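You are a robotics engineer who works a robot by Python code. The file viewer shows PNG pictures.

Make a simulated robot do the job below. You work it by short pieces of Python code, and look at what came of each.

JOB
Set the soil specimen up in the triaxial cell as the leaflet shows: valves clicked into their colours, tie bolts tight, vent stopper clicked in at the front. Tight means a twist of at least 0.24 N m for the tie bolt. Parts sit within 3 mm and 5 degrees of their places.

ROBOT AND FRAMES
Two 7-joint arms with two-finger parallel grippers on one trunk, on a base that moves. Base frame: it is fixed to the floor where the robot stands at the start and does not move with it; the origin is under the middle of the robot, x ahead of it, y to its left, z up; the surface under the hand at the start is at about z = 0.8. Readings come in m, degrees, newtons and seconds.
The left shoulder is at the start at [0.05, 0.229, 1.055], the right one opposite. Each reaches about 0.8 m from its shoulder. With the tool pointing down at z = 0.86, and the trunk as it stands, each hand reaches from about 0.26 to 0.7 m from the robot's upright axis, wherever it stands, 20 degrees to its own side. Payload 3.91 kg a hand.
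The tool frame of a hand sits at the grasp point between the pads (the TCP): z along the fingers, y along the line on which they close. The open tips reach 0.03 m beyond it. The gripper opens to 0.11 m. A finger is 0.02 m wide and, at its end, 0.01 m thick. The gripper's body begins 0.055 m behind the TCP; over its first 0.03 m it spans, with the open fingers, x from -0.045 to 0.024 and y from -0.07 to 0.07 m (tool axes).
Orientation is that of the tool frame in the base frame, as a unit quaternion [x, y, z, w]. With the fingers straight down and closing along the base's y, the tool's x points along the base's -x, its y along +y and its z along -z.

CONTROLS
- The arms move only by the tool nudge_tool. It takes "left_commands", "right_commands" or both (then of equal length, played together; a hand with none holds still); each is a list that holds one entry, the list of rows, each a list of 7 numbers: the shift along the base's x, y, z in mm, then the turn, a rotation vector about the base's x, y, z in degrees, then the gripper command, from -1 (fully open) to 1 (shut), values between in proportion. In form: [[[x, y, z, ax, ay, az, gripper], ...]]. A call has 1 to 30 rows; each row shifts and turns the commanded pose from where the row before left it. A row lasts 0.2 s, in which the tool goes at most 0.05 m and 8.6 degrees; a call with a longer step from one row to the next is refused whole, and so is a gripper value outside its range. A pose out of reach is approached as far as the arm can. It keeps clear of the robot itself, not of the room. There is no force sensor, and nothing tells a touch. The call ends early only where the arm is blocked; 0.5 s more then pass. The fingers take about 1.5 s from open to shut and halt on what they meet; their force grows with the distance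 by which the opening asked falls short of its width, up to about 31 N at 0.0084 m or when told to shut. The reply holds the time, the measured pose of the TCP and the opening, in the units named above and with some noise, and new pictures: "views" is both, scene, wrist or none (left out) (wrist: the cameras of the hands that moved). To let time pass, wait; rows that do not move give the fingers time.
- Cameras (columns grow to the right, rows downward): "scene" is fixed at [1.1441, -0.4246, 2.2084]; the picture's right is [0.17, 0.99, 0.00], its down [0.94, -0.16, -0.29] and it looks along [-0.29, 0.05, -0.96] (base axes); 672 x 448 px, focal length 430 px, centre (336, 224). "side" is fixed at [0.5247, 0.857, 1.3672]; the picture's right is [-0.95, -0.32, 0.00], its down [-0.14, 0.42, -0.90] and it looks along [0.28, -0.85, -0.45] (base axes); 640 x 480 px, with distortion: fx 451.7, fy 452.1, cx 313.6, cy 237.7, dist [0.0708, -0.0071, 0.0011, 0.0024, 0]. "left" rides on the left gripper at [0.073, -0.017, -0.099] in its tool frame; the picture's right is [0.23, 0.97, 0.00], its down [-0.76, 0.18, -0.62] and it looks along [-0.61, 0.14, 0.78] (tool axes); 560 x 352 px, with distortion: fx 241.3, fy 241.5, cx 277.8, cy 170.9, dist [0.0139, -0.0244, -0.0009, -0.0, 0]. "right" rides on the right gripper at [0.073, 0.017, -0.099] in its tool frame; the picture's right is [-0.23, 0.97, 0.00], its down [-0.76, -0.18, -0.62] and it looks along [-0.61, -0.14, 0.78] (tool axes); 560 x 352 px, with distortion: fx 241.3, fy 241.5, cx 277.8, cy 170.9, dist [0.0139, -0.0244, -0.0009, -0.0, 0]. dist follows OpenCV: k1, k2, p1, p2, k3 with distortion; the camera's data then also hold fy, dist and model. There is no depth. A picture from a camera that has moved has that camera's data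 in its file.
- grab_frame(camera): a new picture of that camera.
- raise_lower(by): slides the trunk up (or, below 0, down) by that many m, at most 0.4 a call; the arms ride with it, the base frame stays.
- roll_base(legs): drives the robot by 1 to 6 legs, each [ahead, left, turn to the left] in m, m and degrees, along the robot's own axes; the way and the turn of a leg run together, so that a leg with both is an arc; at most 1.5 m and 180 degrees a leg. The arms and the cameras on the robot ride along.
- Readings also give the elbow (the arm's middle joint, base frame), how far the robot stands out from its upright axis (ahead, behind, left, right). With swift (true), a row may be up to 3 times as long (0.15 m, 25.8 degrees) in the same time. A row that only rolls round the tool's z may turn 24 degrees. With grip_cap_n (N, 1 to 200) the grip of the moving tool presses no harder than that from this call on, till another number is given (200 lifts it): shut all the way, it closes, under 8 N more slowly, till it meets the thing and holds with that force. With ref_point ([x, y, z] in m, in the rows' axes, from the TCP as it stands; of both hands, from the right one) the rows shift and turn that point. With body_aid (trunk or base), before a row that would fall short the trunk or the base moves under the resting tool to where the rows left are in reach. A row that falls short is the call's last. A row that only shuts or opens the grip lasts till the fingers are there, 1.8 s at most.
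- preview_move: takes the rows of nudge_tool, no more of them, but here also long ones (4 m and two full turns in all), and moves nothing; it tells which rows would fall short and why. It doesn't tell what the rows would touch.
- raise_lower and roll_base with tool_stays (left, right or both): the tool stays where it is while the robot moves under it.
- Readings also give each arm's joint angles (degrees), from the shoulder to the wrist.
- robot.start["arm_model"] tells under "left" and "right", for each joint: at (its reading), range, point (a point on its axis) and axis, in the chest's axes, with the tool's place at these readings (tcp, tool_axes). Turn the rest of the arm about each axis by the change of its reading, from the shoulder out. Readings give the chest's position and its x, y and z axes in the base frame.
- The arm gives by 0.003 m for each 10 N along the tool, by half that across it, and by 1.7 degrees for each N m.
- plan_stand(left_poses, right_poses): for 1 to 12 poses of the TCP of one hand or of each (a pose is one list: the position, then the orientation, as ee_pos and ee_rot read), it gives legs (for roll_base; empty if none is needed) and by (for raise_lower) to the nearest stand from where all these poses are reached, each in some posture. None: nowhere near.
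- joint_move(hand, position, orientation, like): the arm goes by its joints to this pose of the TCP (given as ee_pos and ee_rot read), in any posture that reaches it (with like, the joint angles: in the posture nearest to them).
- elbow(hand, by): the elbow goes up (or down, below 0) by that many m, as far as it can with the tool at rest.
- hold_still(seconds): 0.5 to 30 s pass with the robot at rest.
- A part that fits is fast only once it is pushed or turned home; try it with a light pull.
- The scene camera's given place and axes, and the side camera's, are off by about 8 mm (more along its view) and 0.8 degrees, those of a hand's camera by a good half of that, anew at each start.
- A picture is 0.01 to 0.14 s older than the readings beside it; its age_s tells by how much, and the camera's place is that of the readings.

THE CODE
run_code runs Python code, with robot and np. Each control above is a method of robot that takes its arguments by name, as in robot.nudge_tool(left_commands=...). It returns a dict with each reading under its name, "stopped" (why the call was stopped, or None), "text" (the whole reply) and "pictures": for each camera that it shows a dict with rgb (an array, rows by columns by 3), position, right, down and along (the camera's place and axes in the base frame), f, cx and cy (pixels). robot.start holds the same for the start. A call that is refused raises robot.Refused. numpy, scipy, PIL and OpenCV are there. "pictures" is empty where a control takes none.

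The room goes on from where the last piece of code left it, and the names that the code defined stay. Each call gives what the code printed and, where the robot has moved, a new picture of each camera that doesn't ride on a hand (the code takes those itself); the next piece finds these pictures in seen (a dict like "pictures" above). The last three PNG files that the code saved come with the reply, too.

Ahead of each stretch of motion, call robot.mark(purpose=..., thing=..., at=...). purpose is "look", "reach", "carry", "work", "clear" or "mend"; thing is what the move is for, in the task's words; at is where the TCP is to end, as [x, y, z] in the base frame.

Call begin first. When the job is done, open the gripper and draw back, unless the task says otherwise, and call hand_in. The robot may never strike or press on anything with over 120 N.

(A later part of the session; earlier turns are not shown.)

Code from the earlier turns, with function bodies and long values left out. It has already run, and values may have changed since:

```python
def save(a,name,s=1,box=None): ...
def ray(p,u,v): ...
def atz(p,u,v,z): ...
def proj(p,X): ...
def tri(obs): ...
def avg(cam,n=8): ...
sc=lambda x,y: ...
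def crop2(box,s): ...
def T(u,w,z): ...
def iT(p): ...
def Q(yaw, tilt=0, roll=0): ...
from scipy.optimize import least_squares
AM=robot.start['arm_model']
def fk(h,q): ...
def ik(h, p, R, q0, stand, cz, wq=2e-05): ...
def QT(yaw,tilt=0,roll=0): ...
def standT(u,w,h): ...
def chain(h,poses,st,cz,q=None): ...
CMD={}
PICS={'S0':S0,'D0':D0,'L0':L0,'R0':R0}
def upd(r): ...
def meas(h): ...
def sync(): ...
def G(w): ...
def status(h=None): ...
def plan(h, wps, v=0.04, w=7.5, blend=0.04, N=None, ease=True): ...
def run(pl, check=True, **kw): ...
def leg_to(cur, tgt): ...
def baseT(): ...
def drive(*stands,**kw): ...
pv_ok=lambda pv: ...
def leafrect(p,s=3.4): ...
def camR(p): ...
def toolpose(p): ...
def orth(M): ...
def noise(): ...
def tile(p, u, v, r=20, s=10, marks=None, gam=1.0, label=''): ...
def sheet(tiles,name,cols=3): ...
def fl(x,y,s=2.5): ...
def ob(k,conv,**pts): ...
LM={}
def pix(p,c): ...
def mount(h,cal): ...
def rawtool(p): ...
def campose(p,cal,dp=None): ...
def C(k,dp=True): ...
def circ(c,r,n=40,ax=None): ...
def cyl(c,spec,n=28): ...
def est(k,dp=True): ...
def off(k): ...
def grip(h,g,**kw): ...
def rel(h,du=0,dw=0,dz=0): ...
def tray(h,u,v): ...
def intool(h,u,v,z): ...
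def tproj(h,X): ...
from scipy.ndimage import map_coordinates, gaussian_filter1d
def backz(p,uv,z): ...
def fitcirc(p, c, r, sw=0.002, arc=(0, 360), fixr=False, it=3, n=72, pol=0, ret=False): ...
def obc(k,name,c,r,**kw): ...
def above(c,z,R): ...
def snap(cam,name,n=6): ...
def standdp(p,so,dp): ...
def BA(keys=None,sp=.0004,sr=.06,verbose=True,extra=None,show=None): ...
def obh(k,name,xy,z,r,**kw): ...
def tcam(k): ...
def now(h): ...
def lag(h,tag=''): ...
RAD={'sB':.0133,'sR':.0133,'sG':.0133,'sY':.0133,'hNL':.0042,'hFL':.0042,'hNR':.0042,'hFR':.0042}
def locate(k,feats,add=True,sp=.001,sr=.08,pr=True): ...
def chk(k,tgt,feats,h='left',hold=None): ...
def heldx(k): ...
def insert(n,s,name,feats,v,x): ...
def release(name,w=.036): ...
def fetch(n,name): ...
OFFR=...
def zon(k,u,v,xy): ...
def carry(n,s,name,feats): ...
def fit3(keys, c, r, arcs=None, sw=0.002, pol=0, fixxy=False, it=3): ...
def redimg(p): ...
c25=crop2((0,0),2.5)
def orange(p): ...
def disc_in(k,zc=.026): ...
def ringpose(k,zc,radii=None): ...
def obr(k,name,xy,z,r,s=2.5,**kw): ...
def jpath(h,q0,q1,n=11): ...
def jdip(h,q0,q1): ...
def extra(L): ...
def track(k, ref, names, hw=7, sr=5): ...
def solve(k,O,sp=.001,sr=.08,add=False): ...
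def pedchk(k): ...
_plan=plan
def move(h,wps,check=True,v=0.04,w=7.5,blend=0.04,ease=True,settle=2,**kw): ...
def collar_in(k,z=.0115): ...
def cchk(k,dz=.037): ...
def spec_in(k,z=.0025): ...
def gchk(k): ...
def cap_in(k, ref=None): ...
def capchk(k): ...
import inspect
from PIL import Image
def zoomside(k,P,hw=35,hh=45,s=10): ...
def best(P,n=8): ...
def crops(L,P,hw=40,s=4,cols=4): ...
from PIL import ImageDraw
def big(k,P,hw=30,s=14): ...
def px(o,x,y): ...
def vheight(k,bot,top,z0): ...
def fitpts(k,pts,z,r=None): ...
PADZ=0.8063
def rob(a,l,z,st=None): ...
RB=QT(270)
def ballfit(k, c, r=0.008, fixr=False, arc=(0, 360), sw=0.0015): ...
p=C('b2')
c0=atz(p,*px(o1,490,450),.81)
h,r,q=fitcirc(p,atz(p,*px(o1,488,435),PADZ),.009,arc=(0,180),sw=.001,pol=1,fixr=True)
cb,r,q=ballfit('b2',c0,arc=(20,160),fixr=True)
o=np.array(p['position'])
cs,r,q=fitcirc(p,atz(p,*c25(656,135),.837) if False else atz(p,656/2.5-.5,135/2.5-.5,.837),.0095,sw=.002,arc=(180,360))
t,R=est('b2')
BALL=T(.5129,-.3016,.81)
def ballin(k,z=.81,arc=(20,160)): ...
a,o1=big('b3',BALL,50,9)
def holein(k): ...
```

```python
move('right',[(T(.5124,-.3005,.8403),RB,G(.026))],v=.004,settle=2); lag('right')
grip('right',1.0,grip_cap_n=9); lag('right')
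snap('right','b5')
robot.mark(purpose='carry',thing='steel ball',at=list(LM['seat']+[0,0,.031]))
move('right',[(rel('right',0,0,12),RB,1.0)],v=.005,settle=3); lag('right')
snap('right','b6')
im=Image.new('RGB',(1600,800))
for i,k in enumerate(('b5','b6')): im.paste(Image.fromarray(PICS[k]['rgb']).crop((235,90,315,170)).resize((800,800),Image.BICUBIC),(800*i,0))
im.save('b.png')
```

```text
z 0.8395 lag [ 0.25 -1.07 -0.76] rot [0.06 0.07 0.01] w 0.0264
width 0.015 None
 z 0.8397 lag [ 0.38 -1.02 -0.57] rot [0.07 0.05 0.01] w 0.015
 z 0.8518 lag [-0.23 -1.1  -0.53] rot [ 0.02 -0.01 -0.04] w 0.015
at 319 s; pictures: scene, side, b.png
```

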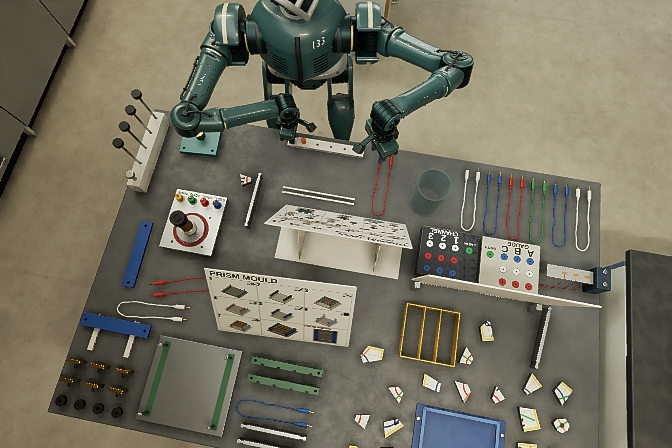

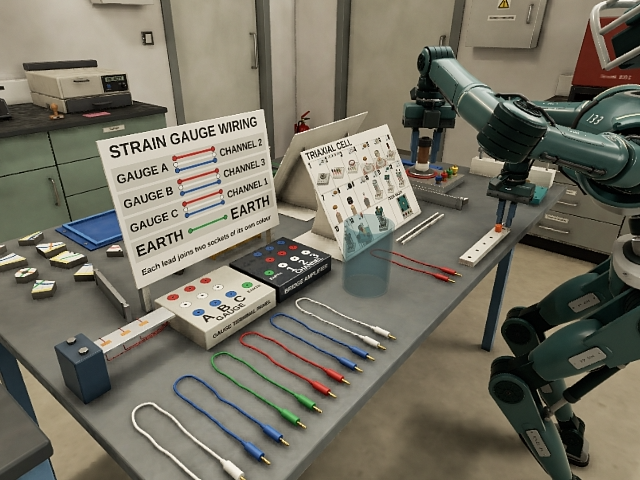

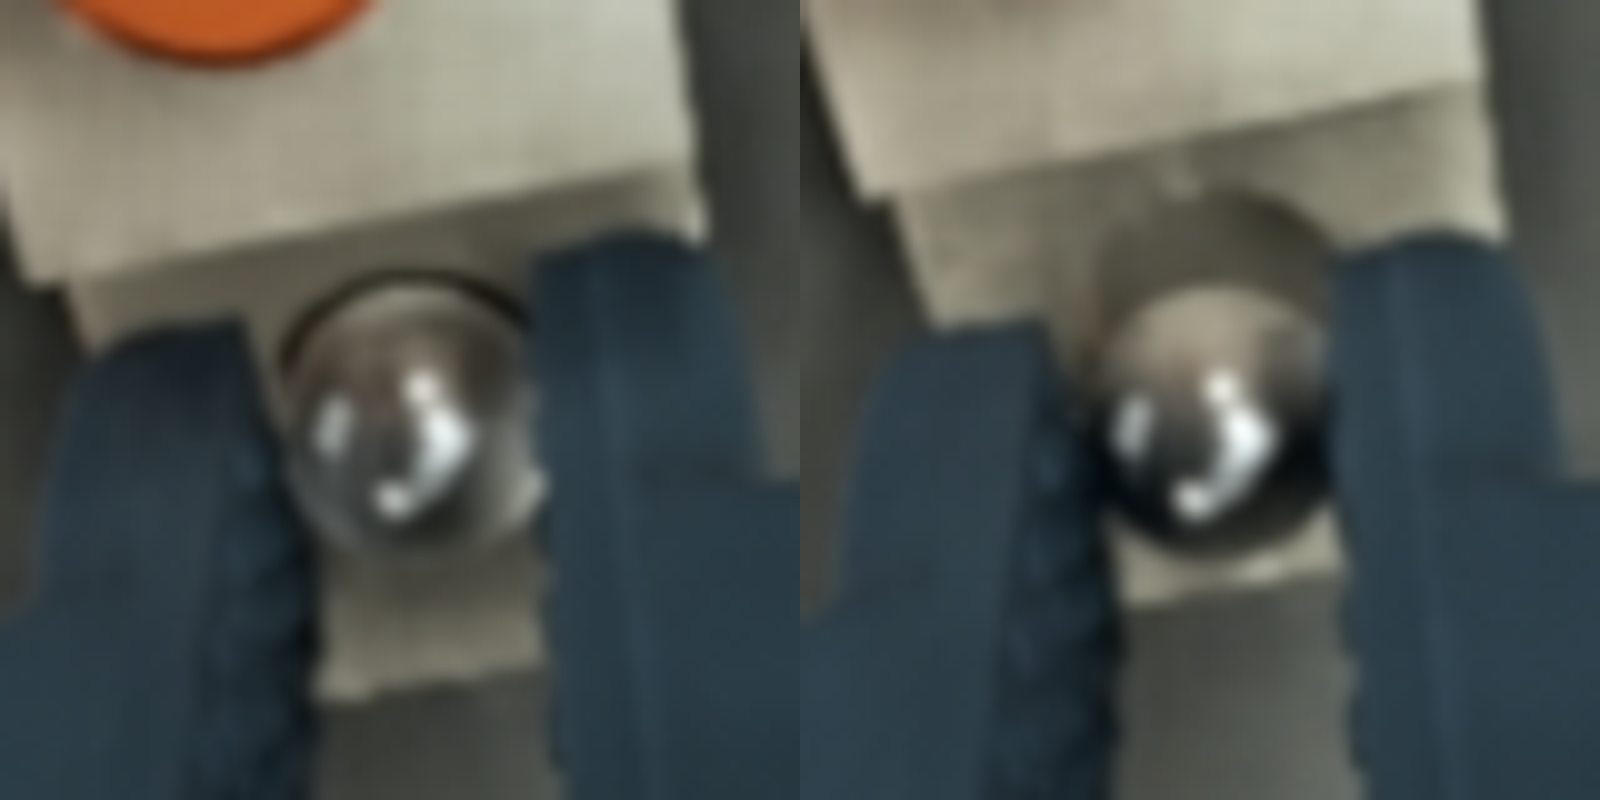

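```python
RB2=QT(255); s=LM['seat']
move('right',[(T(.53,-.31,.885),RB,1.0,.015),(T(.70,-.43,.975),QT(262),1.0),(T(.86,-.545,1.022),RB2,1.0),(s+[0,0,.048],RB2,1.0,.015)],v=.03,settle=3); lag('right')
snap('right','b7')
Image.fromarray(PICS['b7']['rgb']).resize((1400,880),Image.BICUBIC).save('a.png')
a,o1=big('b7',s,50,9); a.save('b.png'); print(o1)
```

```text
z 1.0162 lag [-0.93 -2.66 -0.14] rot [-0.04 -0.18  0.  ] w 0.015
(np.int64(225), np.int64(64), 9)
at 324 s; pictures: scene, side, a.png, b.png
```

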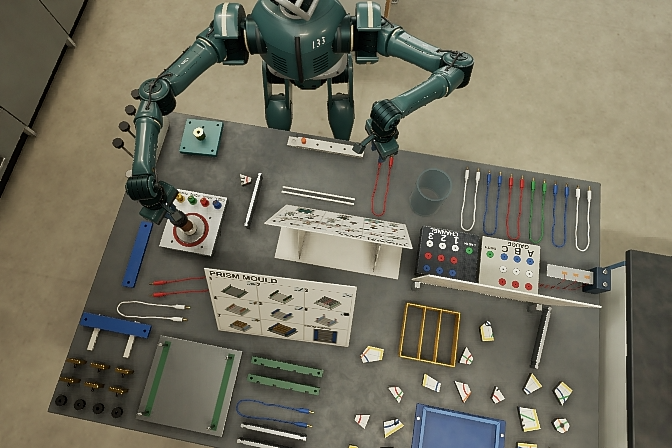

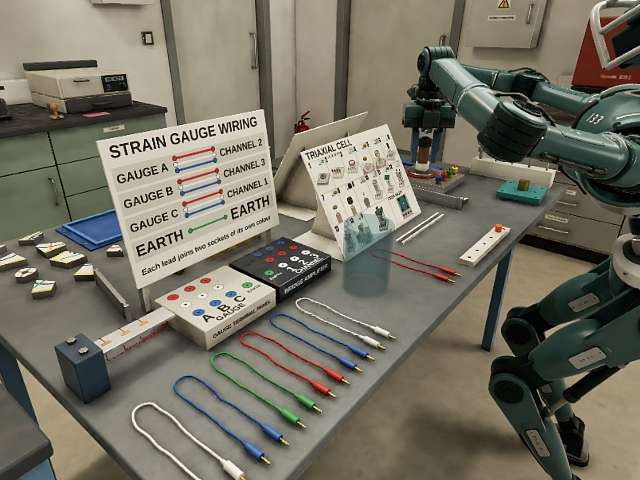

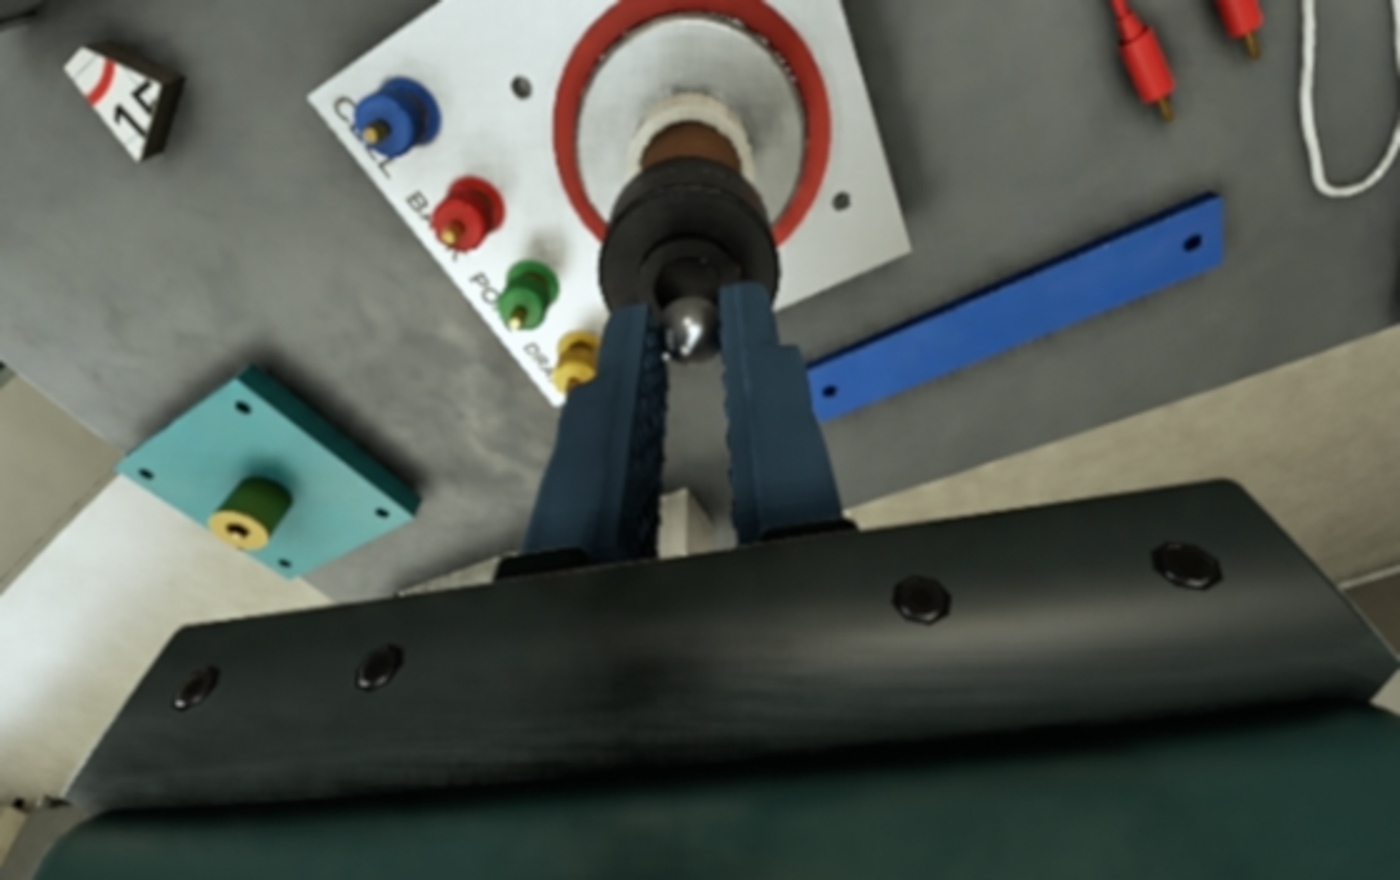

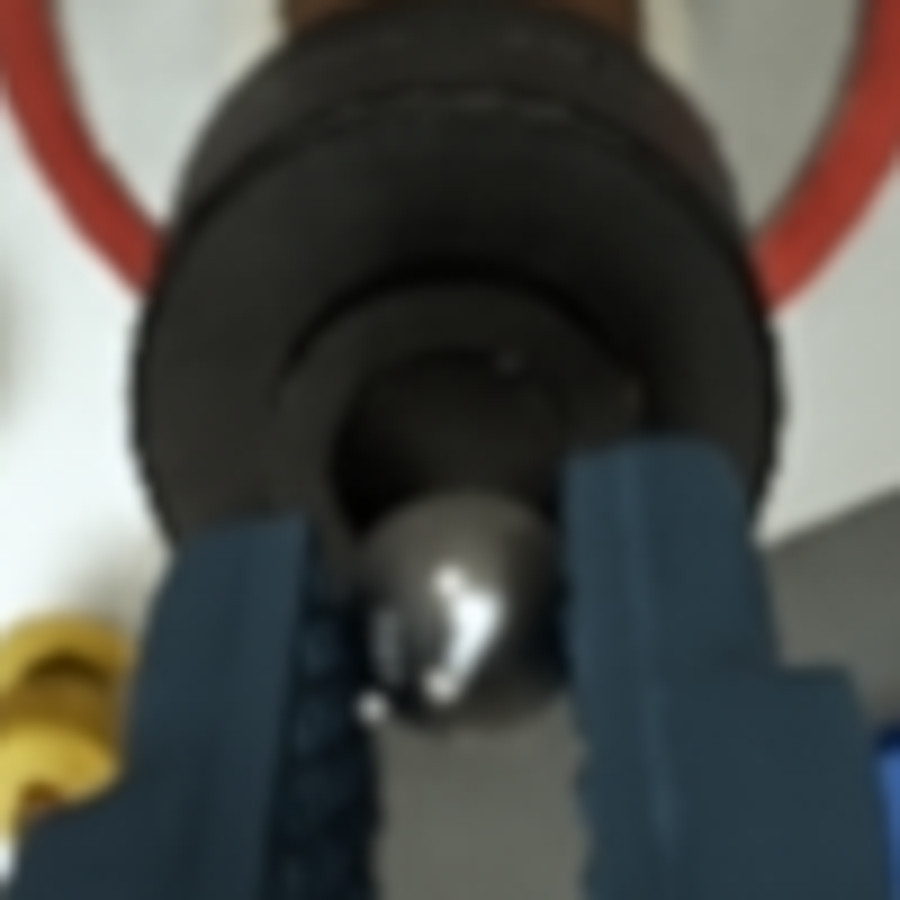

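```python
print(RAD)
print({n:iT(LM[n]).round(4) for n in ('vB','vR','vG','vY','bNL','bFL','bNR','hFR','hNL') if n in LM})
c25=globals()['c25']
k='b7'
O={'bNL':c25(307,96),'vB':c25(373,133),'vR':c25(449,237),'vG':c25(517,322)}
for n,xy in (('hNL',(521,88)),('hFR',(841,201))):
    cc,_,q=fitcirc(C(k),atz(C(k),*c25(*xy),LM[n][2]),.0042,sw=.002,pol=1); O[n]=tuple(proj(C(k),np.array([cc]))[0]); print(n,q)
solve(k,O,sp=.003,sr=.2)
p=C(k)
for nm_,r_,z_,arc,pol in (('seat',.0087,0,(0,170),1),('boss',.0135,0,(20,150),-1),('capL',.024,-.006,(140,200),1),('cap',.024,-.006,(-30,200),0)):
    cc,rr,q=fitcirc(p,s+[0,0,z_],r_,sw=.0015,arc=arc,pol=pol,fixr=True); print(nm_,(iT(cc-s)*1000).round(2),q)
t,R=est(k); print('tcp-seat',iT(t-s)*1000)
# ball in the tool frame
pb=C('b6'); tb,Rb_=est('b6'); cb,r,q=ballfit('b6',tb+[0,0,-.0267],fixr=True,arc=(60,120)); cb2,r,q2=ballfit('b6',tb+[0,0,-.0267],fixr=True,arc=(220,320)); 
for c_ in (cb,cb2):
    o=np.array(pb['position']); b=o+(c_-o)*(tb[2]-.0267-o[2])/(c_[2]-o[2]); print(Rb_.inv().apply(b-tb)*1000,q,q2)
```

```text
{'sB': 0.0133, 'sR': 0.0133, 'sG': 0.0133, 'sY': 0.0133, 'hNL': 0.0042, 'hFL': 0.0042, 'hNR': 0.0042, 'hFR': 0.0042}
{'vB': array([ 0.809 , -0.5047,  0.8676]), 'vR': array([ 0.8083, -0.5482,  0.8679]), 'vG': array([ 0.8076, -0.5925,  0.8675]), 'vY': array([ 0.807 , -0.637 ,  0.8678]), 'bNL': array([ 0.7776, -0.4815,  0.8334]), 'bFL': array([ 0.9846, -0.4827,  0.8273]), 'bNR': array([ 0.7728, -0.6601,  0.8282]), 'hFR': array([ 0.959 , -0.6243,  0.8282]), 'hNL': array([ 0.8566, -0.5192,  0.8282])}
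hNL (0.04, 72)
hFR (0.09, 72)
b7 ['bNL', 'vB', 'vR', 'vG', 'hNL', 'hFR'] dp [0.34 1.3  0.17] res 0.67 true-cmd [-0.6  -1.35  0.03]
seat [-0.31  1.18  0.  ] (0.15, 50)
boss [-0.3   0.72  0.  ] (0.09, 67)
capL [-0.12  0.74 -6.  ] (0.06, 50)
cap [ 0.08  1.51 -6.  ] (0.19, 52)
tcp-seat [-0.596  -1.3508 48.0317]
[ 0.5929 -3.8111 26.6999] 0.16 0.07
[ 1.8808  0.405  26.7008] 0.16 0.07
at 324 s; pictures: none, as the robot has not moved
```

```python
cB,rB=fit3(['p13','b7'],s,.0135,arcs=[(0,360),(20,150)],sw=.0015,pol=-1)
move('right',[(rel('right',.2,.7,-14),RB2,1.0)],v=.007,settle=3); lag('right')
k='b8'; snap('right',k); solve(k,track(k,'b7',['hNL','hFR','vB','vR','vG','bNL'],hw=7),sp=.002); t,R=est(k); print('tcp-seat',iT(t-s)*1000)
a,o1=big(k,s,50,9); a.save('b.png')
```

```text
[ 0.9074 -0.5717  0.967 ] r 13.64 med 0.14 133 144
 z 1.0026 lag [-1.88 -4.21  0.23] rot [-0.02 -0.2   0.07] w 0.015
b8 ['hNL', 'hFR', 'vB', 'vR', 'vG', 'bNL'] dp [1.19 1.81 0.25] res 0.32 true-cmd [-0.69 -2.4   0.48]
tcp-seat [-0.4946 -1.7041 34.4769]
at 326 s; pictures: scene, side, b.png
```

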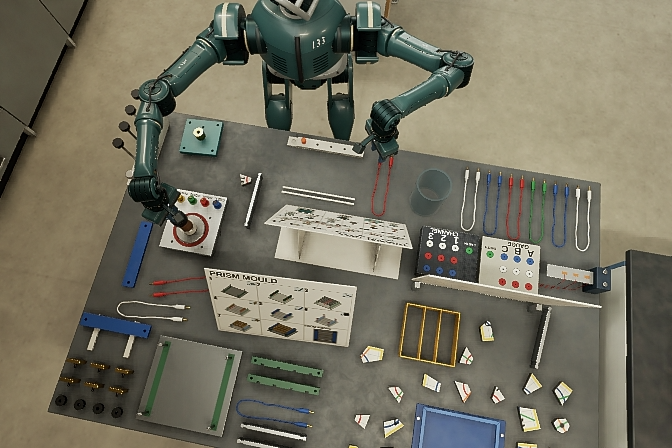

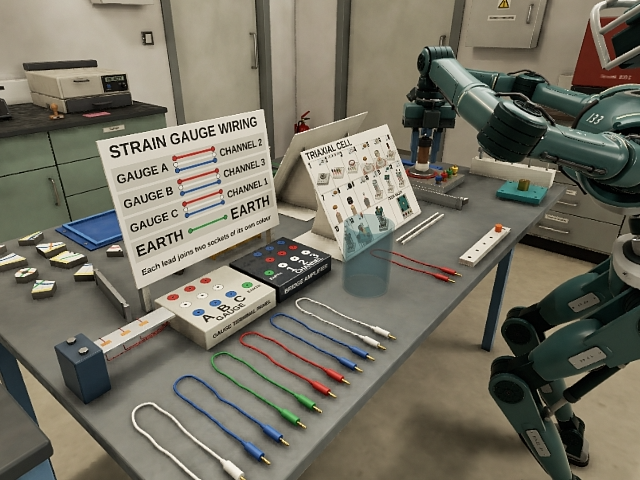

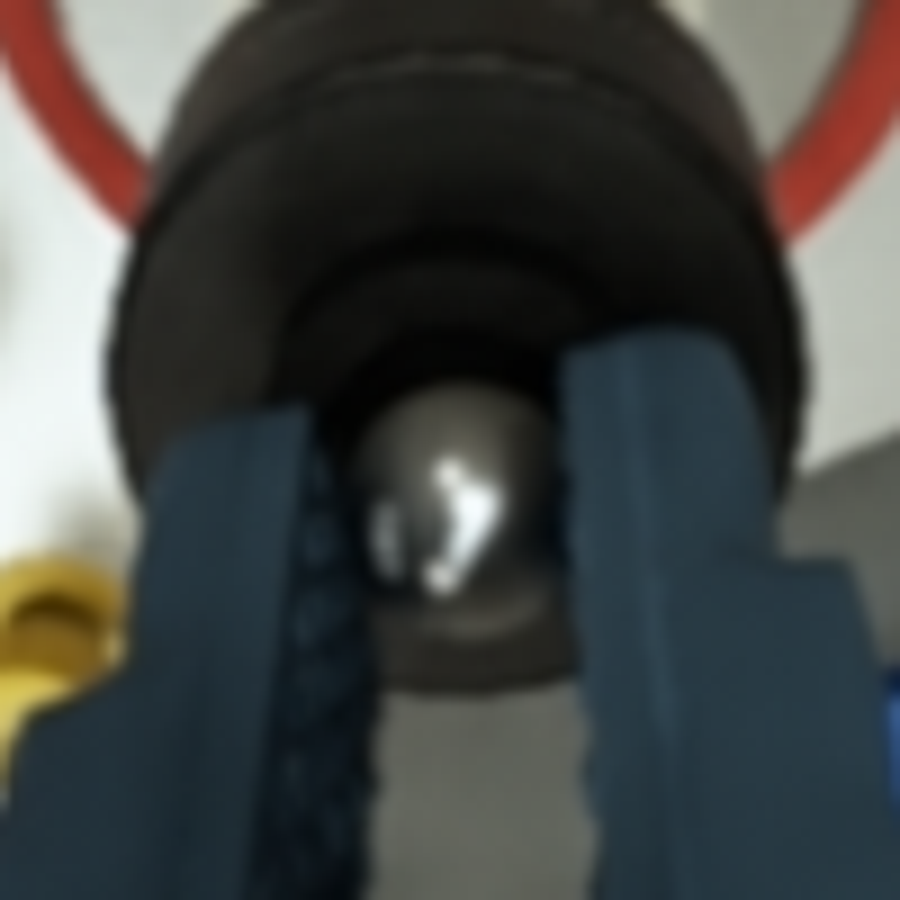

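```python
LM['seat']=s=cB.copy()
move('right',[(rel('right',.1,1.0,-4.8),RB2,1.0)],v=.003,settle=3); lag('right')
k='b9'; snap('right',k); solve(k,track(k,'b7',['hNL','hFR','vB','vR','vG','bNL'],hw=7),sp=.002); t,R=est(k); e=iT(t-s)*1000; print('tcp-seat',e)
a,o1=big(k,s,50,8); im=Image.new('RGB',(1600,800)); im.paste(a,(0,0))
if abs(e[0])<1.8 and abs(e[1]+.8)<1.8 and e[2]<32.5:
    robot.mark(purpose='clear',thing='steel ball',at=list(rel('right',0,0,30)))
    grip('right',G(.028))
    move('right',[(rel('right',0,0,25),RB2,G(.032))],v=.012,settle=2)
    k='b10'; snap('right',k); solve(k,track(k,'b7',['hNL','hFR','vB','vR','vG','bNL'],hw=7),sp=.002); a,o1=big(k,s,50,8); im.paste(a,(800,0))
im.save('b.png')
```

```text
z 0.9982 lag [-0.36 -1.7   0.59] rot [-0.05 -0.31 -0.08] w 0.015
b9 ['hNL', 'hFR', 'vB', 'vR', 'vG', 'bNL'] dp [-0.4  -0.03  0.69] res 0.46 true-cmd [-0.75 -1.73  1.28]
tcp-seat [-0.1666 -0.0624 31.8511]
width 0.0279 None
b10 ['hNL', 'hFR', 'vB', 'vR', 'vG', 'bNL'] dp [-0.37  0.71  0.03] res 0.17 true-cmd [-0.02 -2.16 -0.47]
at 329 s; pictures: scene, side, b.png
```

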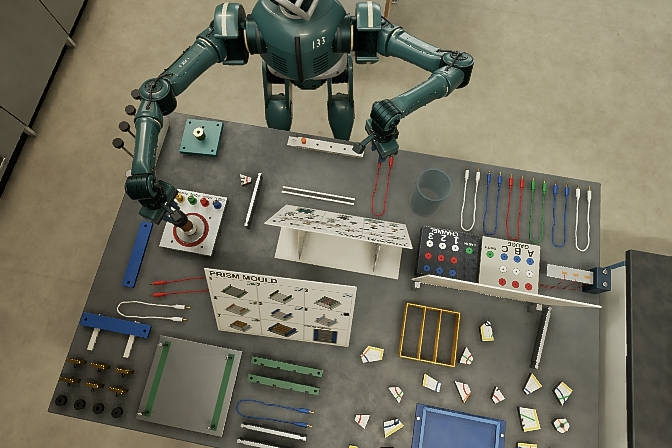

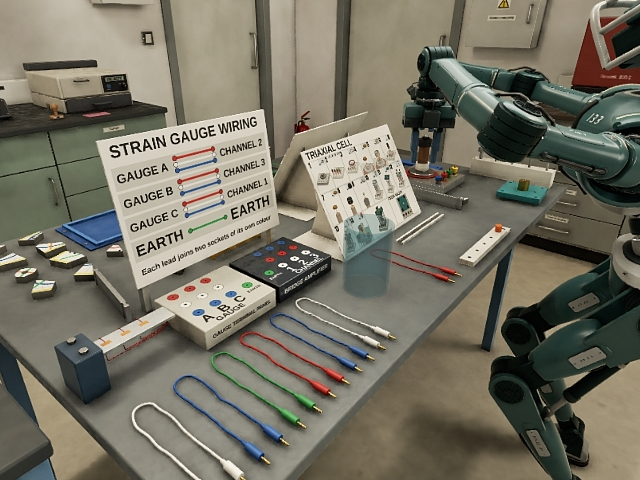

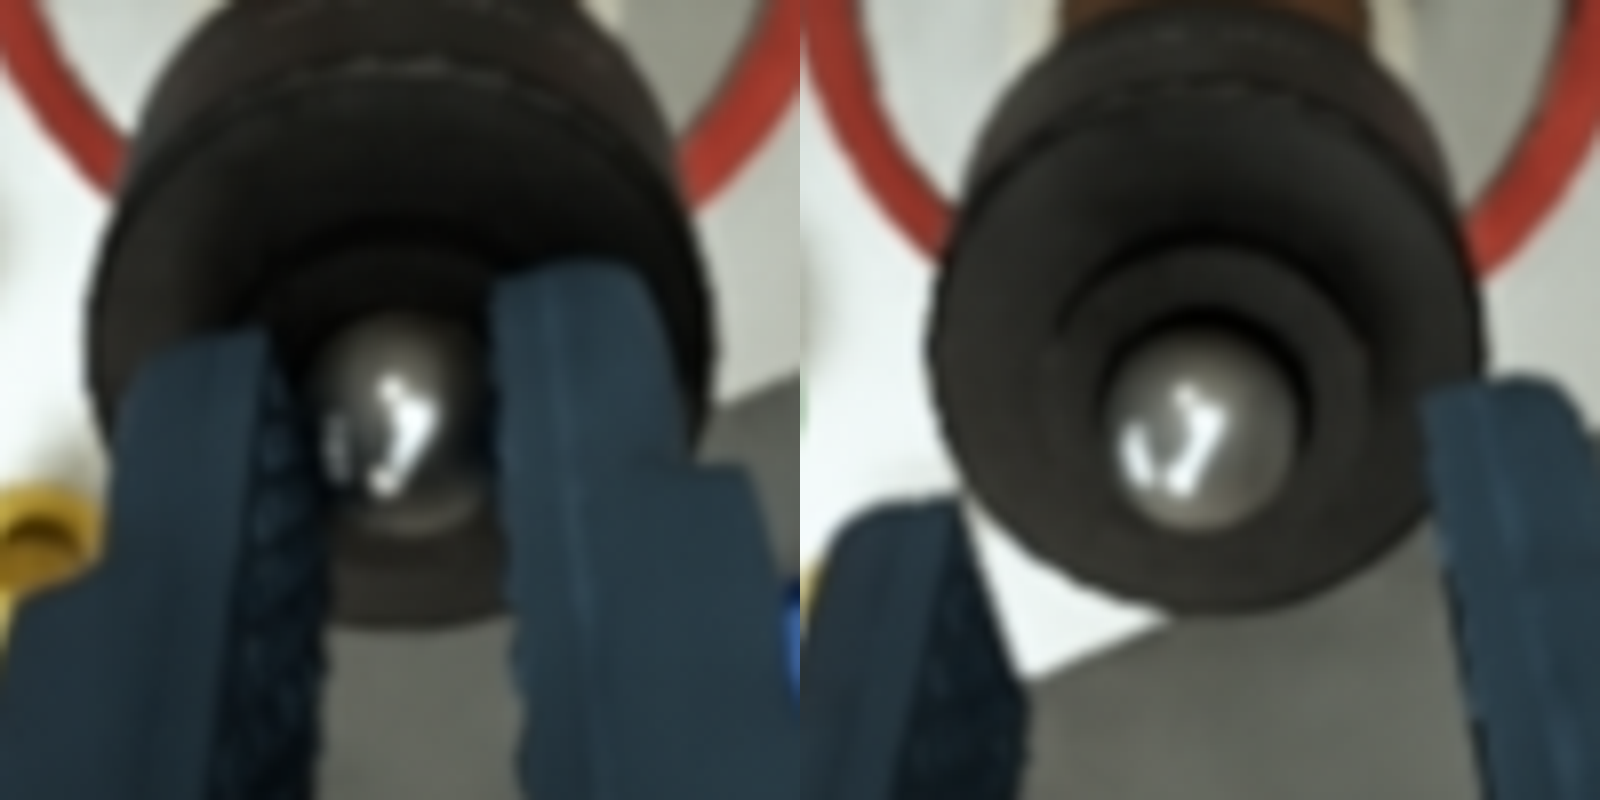

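```python
def wristoff(h='left'):
    a,R,pts=fk(h,np.array(AM[h]['at'])); print(pts.round(3),a.round(3))
wristoff()
def test(S,cz,yw,h='left',q=(110,55,-85,100,-75,100,0)):
    print('---',S,cz)
    st=standT(*S); P=[('cylup',T(.856,-.5715,1.16),QT(yw)),('cyl',T(.856,-.5715,.99),QT(yw)),('plate',T(.557,-.631,.865),QT(yw)),('plateon',T(.9075,-.5715,1.06),QT(yw))]
    for i,(u,n) in enumerate(((.54,'hFR'),(.721,'hFL'))):
        P+=[('b%d'%i,T(u,-.791,1.0),QT(yw)),('b%dup'%i,T(u,-.791,1.1),QT(yw)),(n+'up',LM[n]+[0,0,.41],QT(yw)),(n,LM[n]+[0,0,.215],QT(yw))]
    P+=[('ram',T(.768,-.795,.91),QT(yw)),('ramup',T(.9075,-.5715,1.17),QT(yw))]
    chain(h,P,st,cz,q)
test((.245,-.72,-35),1.25,140)
test((.245,-.64,-40),1.25,140)
test((1.0,-1.11,88),1.25,230)
test((.245,-.42,28),1.25,200,'right',q=(100,50,-85,100,-75,100,0))
```

```text
[[ 0.05   0.165  0.   ]
 [ 0.05   0.229  0.   ]
 [ 0.132  0.224  0.043]
 [ 0.32   0.194  0.149]
 [ 0.362  0.118  0.196]
 [ 0.412 -0.059  0.282]
 [ 0.412 -0.059  0.227]] [ 0.412 -0.059  0.092]
--- (0.245, -0.72, -35) 1.25
cylup    err   0.0 [106.  78. -91.  93. -86. 105.  10.] elbow [ 0.65 -0.36  1.27]
cyl      err   0.0 [  89.   79. -102.   94.  -91.   78.   10.] elbow [ 0.65 -0.36  1.24]
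plate    err   0.0 [  58.   72. -111.  139. -139.   68.   75.] elbow [ 0.66 -0.38  1.18]
plateon  err   0.0 [ 85.  73. -84.  81. -92.  91.   2.] elbow [ 0.67 -0.38  1.24]
b0       err   0.0 [  72.   40.  -86.  136. -105.   94.   90.] elbow [ 0.72 -0.55  1.17]
b0up     err   0.0 [ 84.  38. -75. 136. -85. 101.  93.] elbow [ 0.73 -0.56  1.23]
hFRup    err   0.0 [106.  50. -81.  48. -97. 113.  -8.] elbow [ 0.71 -0.49  1.31]
hFR      err   0.0 [ 85.  58. -84.  61. -93.  90.  -2.] elbow [ 0.71 -0.46  1.24]
b1       err   0.0 [ 78.  51. -86. 109. -99.  87.  53.] elbow [ 0.72 -0.49  1.21]
b1up     err   0.0 [ 88.  51. -80. 110. -88.  98.  54.] elbow [ 0.72 -0.49  1.25]
hFLup    err   0.0 [112.  61. -87.  48. -97. 113. -18.] elbow [ 0.7  -0.44  1.31]
hFL      err   0.0 [ 89.  69. -93.  61. -89.  87. -13.] elbow [ 0.68 -0.4   1.25]
ram      err   0.0 [  74.   47.  -96.   93. -102.   74.   44.] elbow [ 0.72 -0.51  1.19]
ramup    err   0.0 [ 99.  70. -82.  77. -91. 107.   2.] elbow [ 0.68 -0.4   1.27]
--- (0.245, -0.64, -40) 1.25
cylup    err   0.0 [106.  75. -91.  95. -85. 104.  20.] elbow [ 0.69 -0.33  1.28]
cyl      err   0.0 [  89.   76. -101.   96.  -92.   78.   20.] elbow [ 0.69 -0.33  1.24]
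plate    err   0.0 [  58.   60. -106.  135. -134.   73.   85.] elbow [ 0.71 -0.39  1.15]
plateon  err   0.0 [ 83.  72. -81.  83. -92.  92.  11.] elbow [ 0.7  -0.35  1.24]
b0       err   0.0 [  72.   31.  -85.  124. -105.   95.   92.] elbow [ 0.72 -0.55  1.17]
b0up     err   0.0 [ 83.  30. -75. 125. -88. 103.  95.] elbow [ 0.73 -0.57  1.22]
hFRup    err   0.0 [106.  49. -80.  49. -96. 113.  -0.] elbow [ 0.73 -0.46  1.31]
hFR      err   0.0 [ 84.  57. -83.  62. -94.  90.   5.] elbow [ 0.73 -0.43  1.23]
b1       err   0.0 [ 78.  44. -85. 101. -99.  88.  57.] elbow [ 0.74 -0.49  1.2 ]
b1up     err   0.0 [ 88.  44. -80. 102. -90.  99.  58.] elbow [ 0.74 -0.49  1.24]
hFLup    err   0.0 [112.  62. -89.  55. -94. 113.  -8.] elbow [ 0.72 -0.39  1.31]
hFL      err   0.0 [ 91.  70. -95.  67. -88.  86.  -3.] elbow [ 0.71 -0.36  1.25]
ram      err   0.0 [ 77.  40. -98.  86. -99.  73.  47.] elbow [ 0.74 -0.51  1.19]
ramup    err   0.0 [101.  69. -85.  79. -89. 106.  11.] elbow [ 0.71 -0.36  1.28]
--- (1.0, -1.11, 88) 1.25
cylup    err   0.0 [103.  31. -92.  78. -80.  97.  10.] elbow [ 0.64 -0.78  1.31]
cyl      err   0.0 [ 87.  31. -99.  80. -91.  80.  11.] elbow [ 0.64 -0.77  1.23]
plate    err   0.0 [  74.   63. -103.   74.  -90.   61.  -26.] elbow [ 0.51 -0.89  1.2 ]
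plateon  err   0.0 [ 96.  24. -99.  78. -84.  85.  15.] elbow [ 0.67 -0.76  1.28]
b0       err   0.0 [  90.  100. -101.  117.  -95.   80.  -21.] elbow [ 0.46 -1.08  1.25]
b0up     err   0.0 [ 98. 101. -89. 117. -87.  98. -21.] elbow [ 0.46 -1.08  1.25]
hFRup    err   0.0 [110.  18. -86.  78. -73. 103.  24.] elbow [ 0.71 -0.77  1.35]
hFR      err   0.0 [ 92.  21. -96.  88. -88.  85.  28.] elbow [ 0.69 -0.75  1.26]
b1       err   0.0 [  89.   78. -102.  135. -100.   80.   19.] elbow [ 0.48 -0.96  1.24]
b1up     err   0.0 [101.  79. -92. 135. -82.  94.  19.] elbow [ 0.48 -0.96  1.26]
hFLup    err   0.1 [108.   2. -90.  37. -80. 105.  -1.] elbow [ 0.79 -0.76  1.35]
hFL      err   0.0 [ 91.   8. -95.  53. -86.  86.   6.] elbow [ 0.76 -0.74  1.25]
ram      err   0.0 [  76.   64. -108.  129. -115.   71.   32.] elbow [ 0.51 -0.9   1.21]
ramup    err   0.0 [101.  23. -86.  74. -83. 100.  14.] elbow [ 0.68 -0.76  1.3 ]
--- (0.245, -0.42, 28) 1.25
cylup    err   0.0 [102.  67. -88.  87. -86. 103.  29.] elbow [ 0.65 -0.78  1.28]
cyl      err   0.0 [ 85.  68. -96.  88. -92.  79.  29.] elbow [ 0.65 -0.78  1.24]
plate    err   0.0 [  63.   91. -120.  138. -138.   56.   71.] elbow [ 0.55 -0.87  1.24]
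plateon  err   0.0 [ 91.  61. -91.  74. -89.  90.  21.] elbow [ 0.67 -0.75  1.25]
b0       err   0.0 [  74.  145. -102.  140.  -98.   66.    3.] elbow [ 0.28 -0.88  1.31]
b0up     err   5.4 [108. 145. -83. 140. -86. 113.   3.] elbow [ 0.28 -0.88  1.18]
hFRup    err   0.1 [110.  48. -89.  38. -95. 110.  -3.] elbow [ 0.68 -0.69  1.33]
hFR      err   0.0 [ 88.  57. -91.  53. -90.  88.   5.] elbow [ 0.68 -0.73  1.24]
b1       err   0.0 [ 84. 112. -98. 110. -92.  77.   7.] elbow [ 0.45 -0.9   1.26]
b1up     err   0.0 [ 88. 113. -82. 111. -87.  96.   6.] elbow [ 0.45 -0.91  1.26]
hFLup    err   0.1 [107.  35. -86.  33. -94. 109.   6.] elbow [ 0.7  -0.62  1.33]
hFL      err   0.0 [ 87.  45. -87.  50. -92.  89.  13.] elbow [ 0.7  -0.67  1.24]
ram      err   0.0 [  74.   97. -105.   94.  -90.   60.    4.] elbow [ 0.52 -0.88  1.25]
ramup    err   0.0 [107.  59. -95.  70. -85. 101.  19.] elbow [ 0.67 -0.74  1.3 ]
at 329 s; pictures: none, as the robot has not moved
```

```python
k='b1l'; p=C(k)
for z in (.96,):
    for r_,pol in ((.055,0),(.049,0)):
        cc,rr,q=fitcirc(p,T(.661,.2,z),r_,sw=.004,arc=(-150,80)); print(z,iT(cc),rr,q)
CY=T(.661,.2,.96); RCY=QT(125); dr=T(np.cos(np.radians(35)),np.sin(np.radians(35)),0)
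robot.mark(purpose='reach',thing='clear cylinder',at=list(CY-.052*dr-[0,0,.01]))
pl={'right':_plan('right',[(rel('right',-20,0,45),RB2,G(.032)),(rob(.36,-.22,1.075),QT(235),G(.032))],.04,7.5,.04),
    'left':_plan('left',[(CY-.052*dr+[0,0,.062],RCY,G(.03))],.03,7.5,.04)}
n=max(len(v[0]) for v in pl.values()); pl['left']=(pl['left'][0]+[[0,0,0,0,0,0,G(.03)]]*3,pl['left'][1])
run(pl); status()
snap('left','y1'); Image.fromarray(PICS['y1']['rgb']).resize((1400,880),Image.BICUBIC).save('a.png')
```

```text
0.96 [0.6631 0.199  0.96  ] 0.05589463437098074 (0.29, 35)
0.96 [0.663  0.1981 0.96  ] 0.04969838915004737 (0.16, 47)
left T [0.6205 0.17   1.0226] meas-cmd mm [ 2.1 -0.2  0.6] rot [ 0.22 -0.07  0.05] w 0.0314 q [108.  68. -95.  93. -82. 102. -40.] elb [0.33 0.23 1.15]
right T [ 0.6372 -0.4592  1.0765] meas-cmd mm [ 0.9 -1.6  1.5] rot [ 0.07 -0.09 -0.24] w 0.0319 q [117.  57. -89. 118. -66. 103.  20.] elb [ 0.54 -0.73  1.19]
t 332.2 base [ 0.2436 -0.3035] 10.0 chest z 1.1047 stopped None
at 332 s; pictures: scene, side, a.png
```

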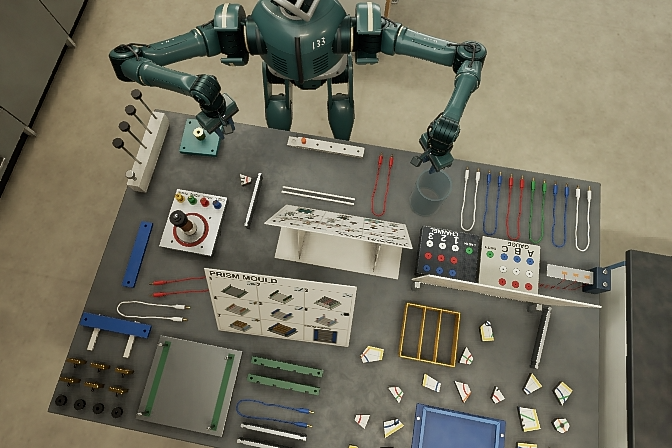

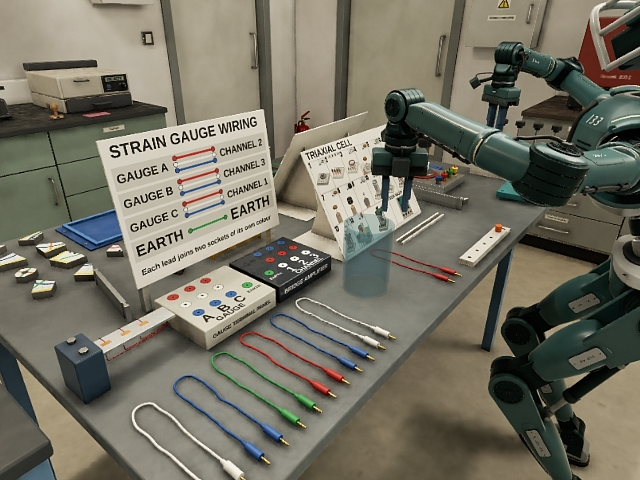

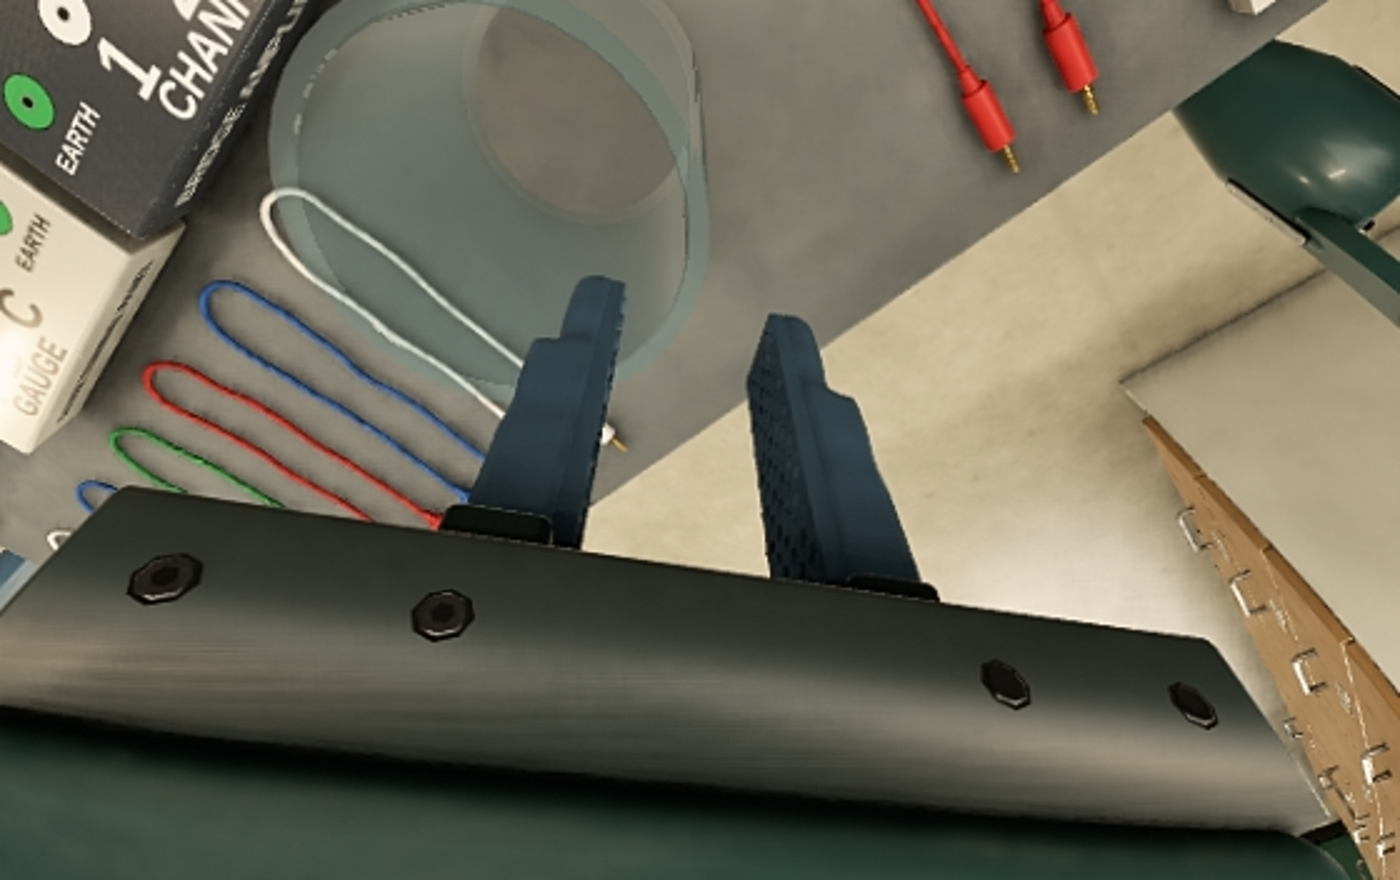

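```python
co,ro=fit3(['y1','b1l'],T(.663,.1985,.96),.0555,arcs=[(0,360),(-150,80)],sw=.002)
ci,ri=fit3(['y1','b1l'],co,.0495,arcs=[(0,360),(-150,80)],sw=.002)
cb_,rb_,q=fitcirc(C('y1'),np.r_[ci[:2],.8],ri,sw=.003,arc=(20,260)); print(iT(cb_),rb_,q)
def overlay(k,circs,s=2.5,box=None,name='a.png'):
    im=Image.fromarray(PICS[k]['rgb']); box=box or (0,0,560,352); im=im.crop(box).resize((int((box[2]-box[0])*s),int((box[3]-box[1])*s)),Image.BICUBIC); d=ImageDraw.Draw(im)
    for cc in circs:
        X=circ(cc[0],cc[1],48,cc[2] if len(cc)>2 else None)
        for u_,v_ in proj(C(k),X):
            x,y=(u_+.5-box[0])*s,(v_+.5-box[1])*s; d.ellipse((x-1.2,y-1.2,x+1.2,y+1.2),fill=(255,255,0))
    if name: im.save(name)
    return im
overlay('y1',[(co,ro),(ci,ri),(cb_,rb_)],s=6,box=(90,0,310,170))
```

```text
[0.6638 0.2005 0.9586] r 56.10 med 0.34 57 133
[0.6634 0.1996 0.9586] r 50.13 med 0.31 67 141
[0.6639 0.2004 0.8   ] 0.04968205147406778 (0.18, 51)
at 332 s; pictures: a.png
```

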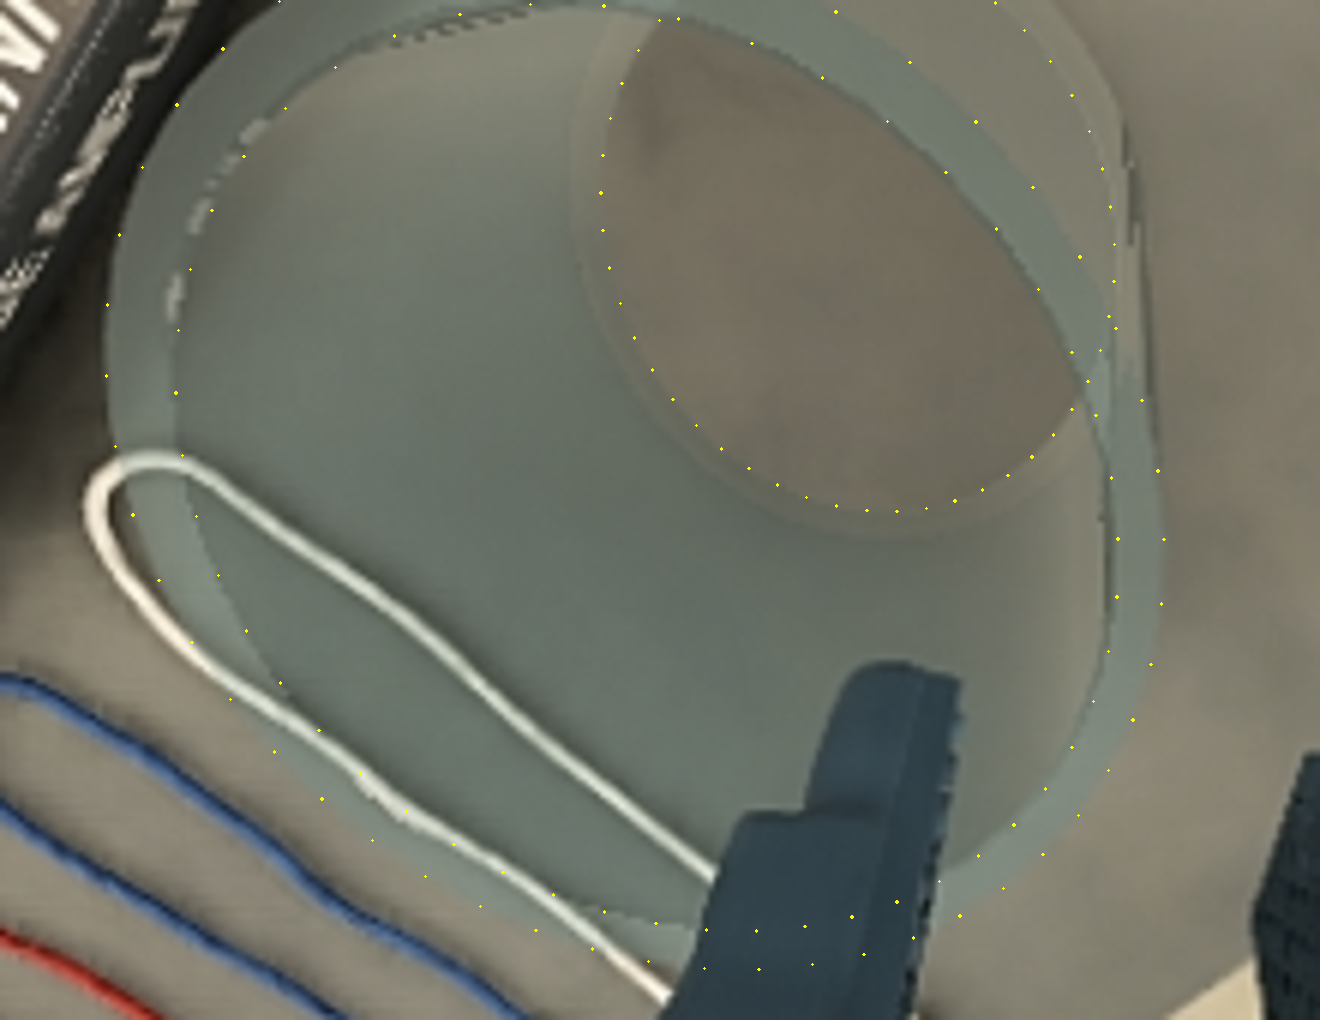

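```python
CY=T(.6638,.2003,.959)
o_=off('y1'); print(iT(o_)*1000)
tg=CY-.0527*dr-[0,0,.007]
move('left',[(tg-o_*[1,1,0]+[0,0,.04],RCY,G(.026)),(tg-o_*[1,1,0],RCY,G(.026))],v=.025,settle=3); lag('left')
snap('left','y2'); t,R=est('y2'); print('tcp-target',iT(t-tg)*1000)
cc,rr,q=fitcirc(C('y2'),np.r_[CY[:2],.8],.0497,sw=.003,arc=(20,260)); print(iT(cc),rr,q,'tool',R.inv().apply(cc-t)*1000)
cc,rr,q=fitcirc(C('y2'),CY,.0497,sw=.003,arc=(-120,60)); print(iT(cc),rr,q,'tool',R.inv().apply(cc-t)*1000)
Image.fromarray(PICS['y2']['rgb']).resize((1400,880),Image.BICUBIC).save('a.png')
```

```text
[2.826  0.244  0.8911]
 z 0.9556 lag [-0.65  0.27  3.64] rot [ 0.14  0.02 -0.06] w 0.0267
tcp-target [-3.4747  0.0238  3.6381]
[0.6619 0.2012 0.8   ] 0.050079874445810774 (0.15, 53) tool [  0.4874 -54.3258 155.6996]
[0.6617 0.2013 0.959 ] 0.0508709413765217 (0.14, 55) tool [ -0.049  -54.3943  -3.2996]
at 334 s; pictures: scene, side, a.png
```

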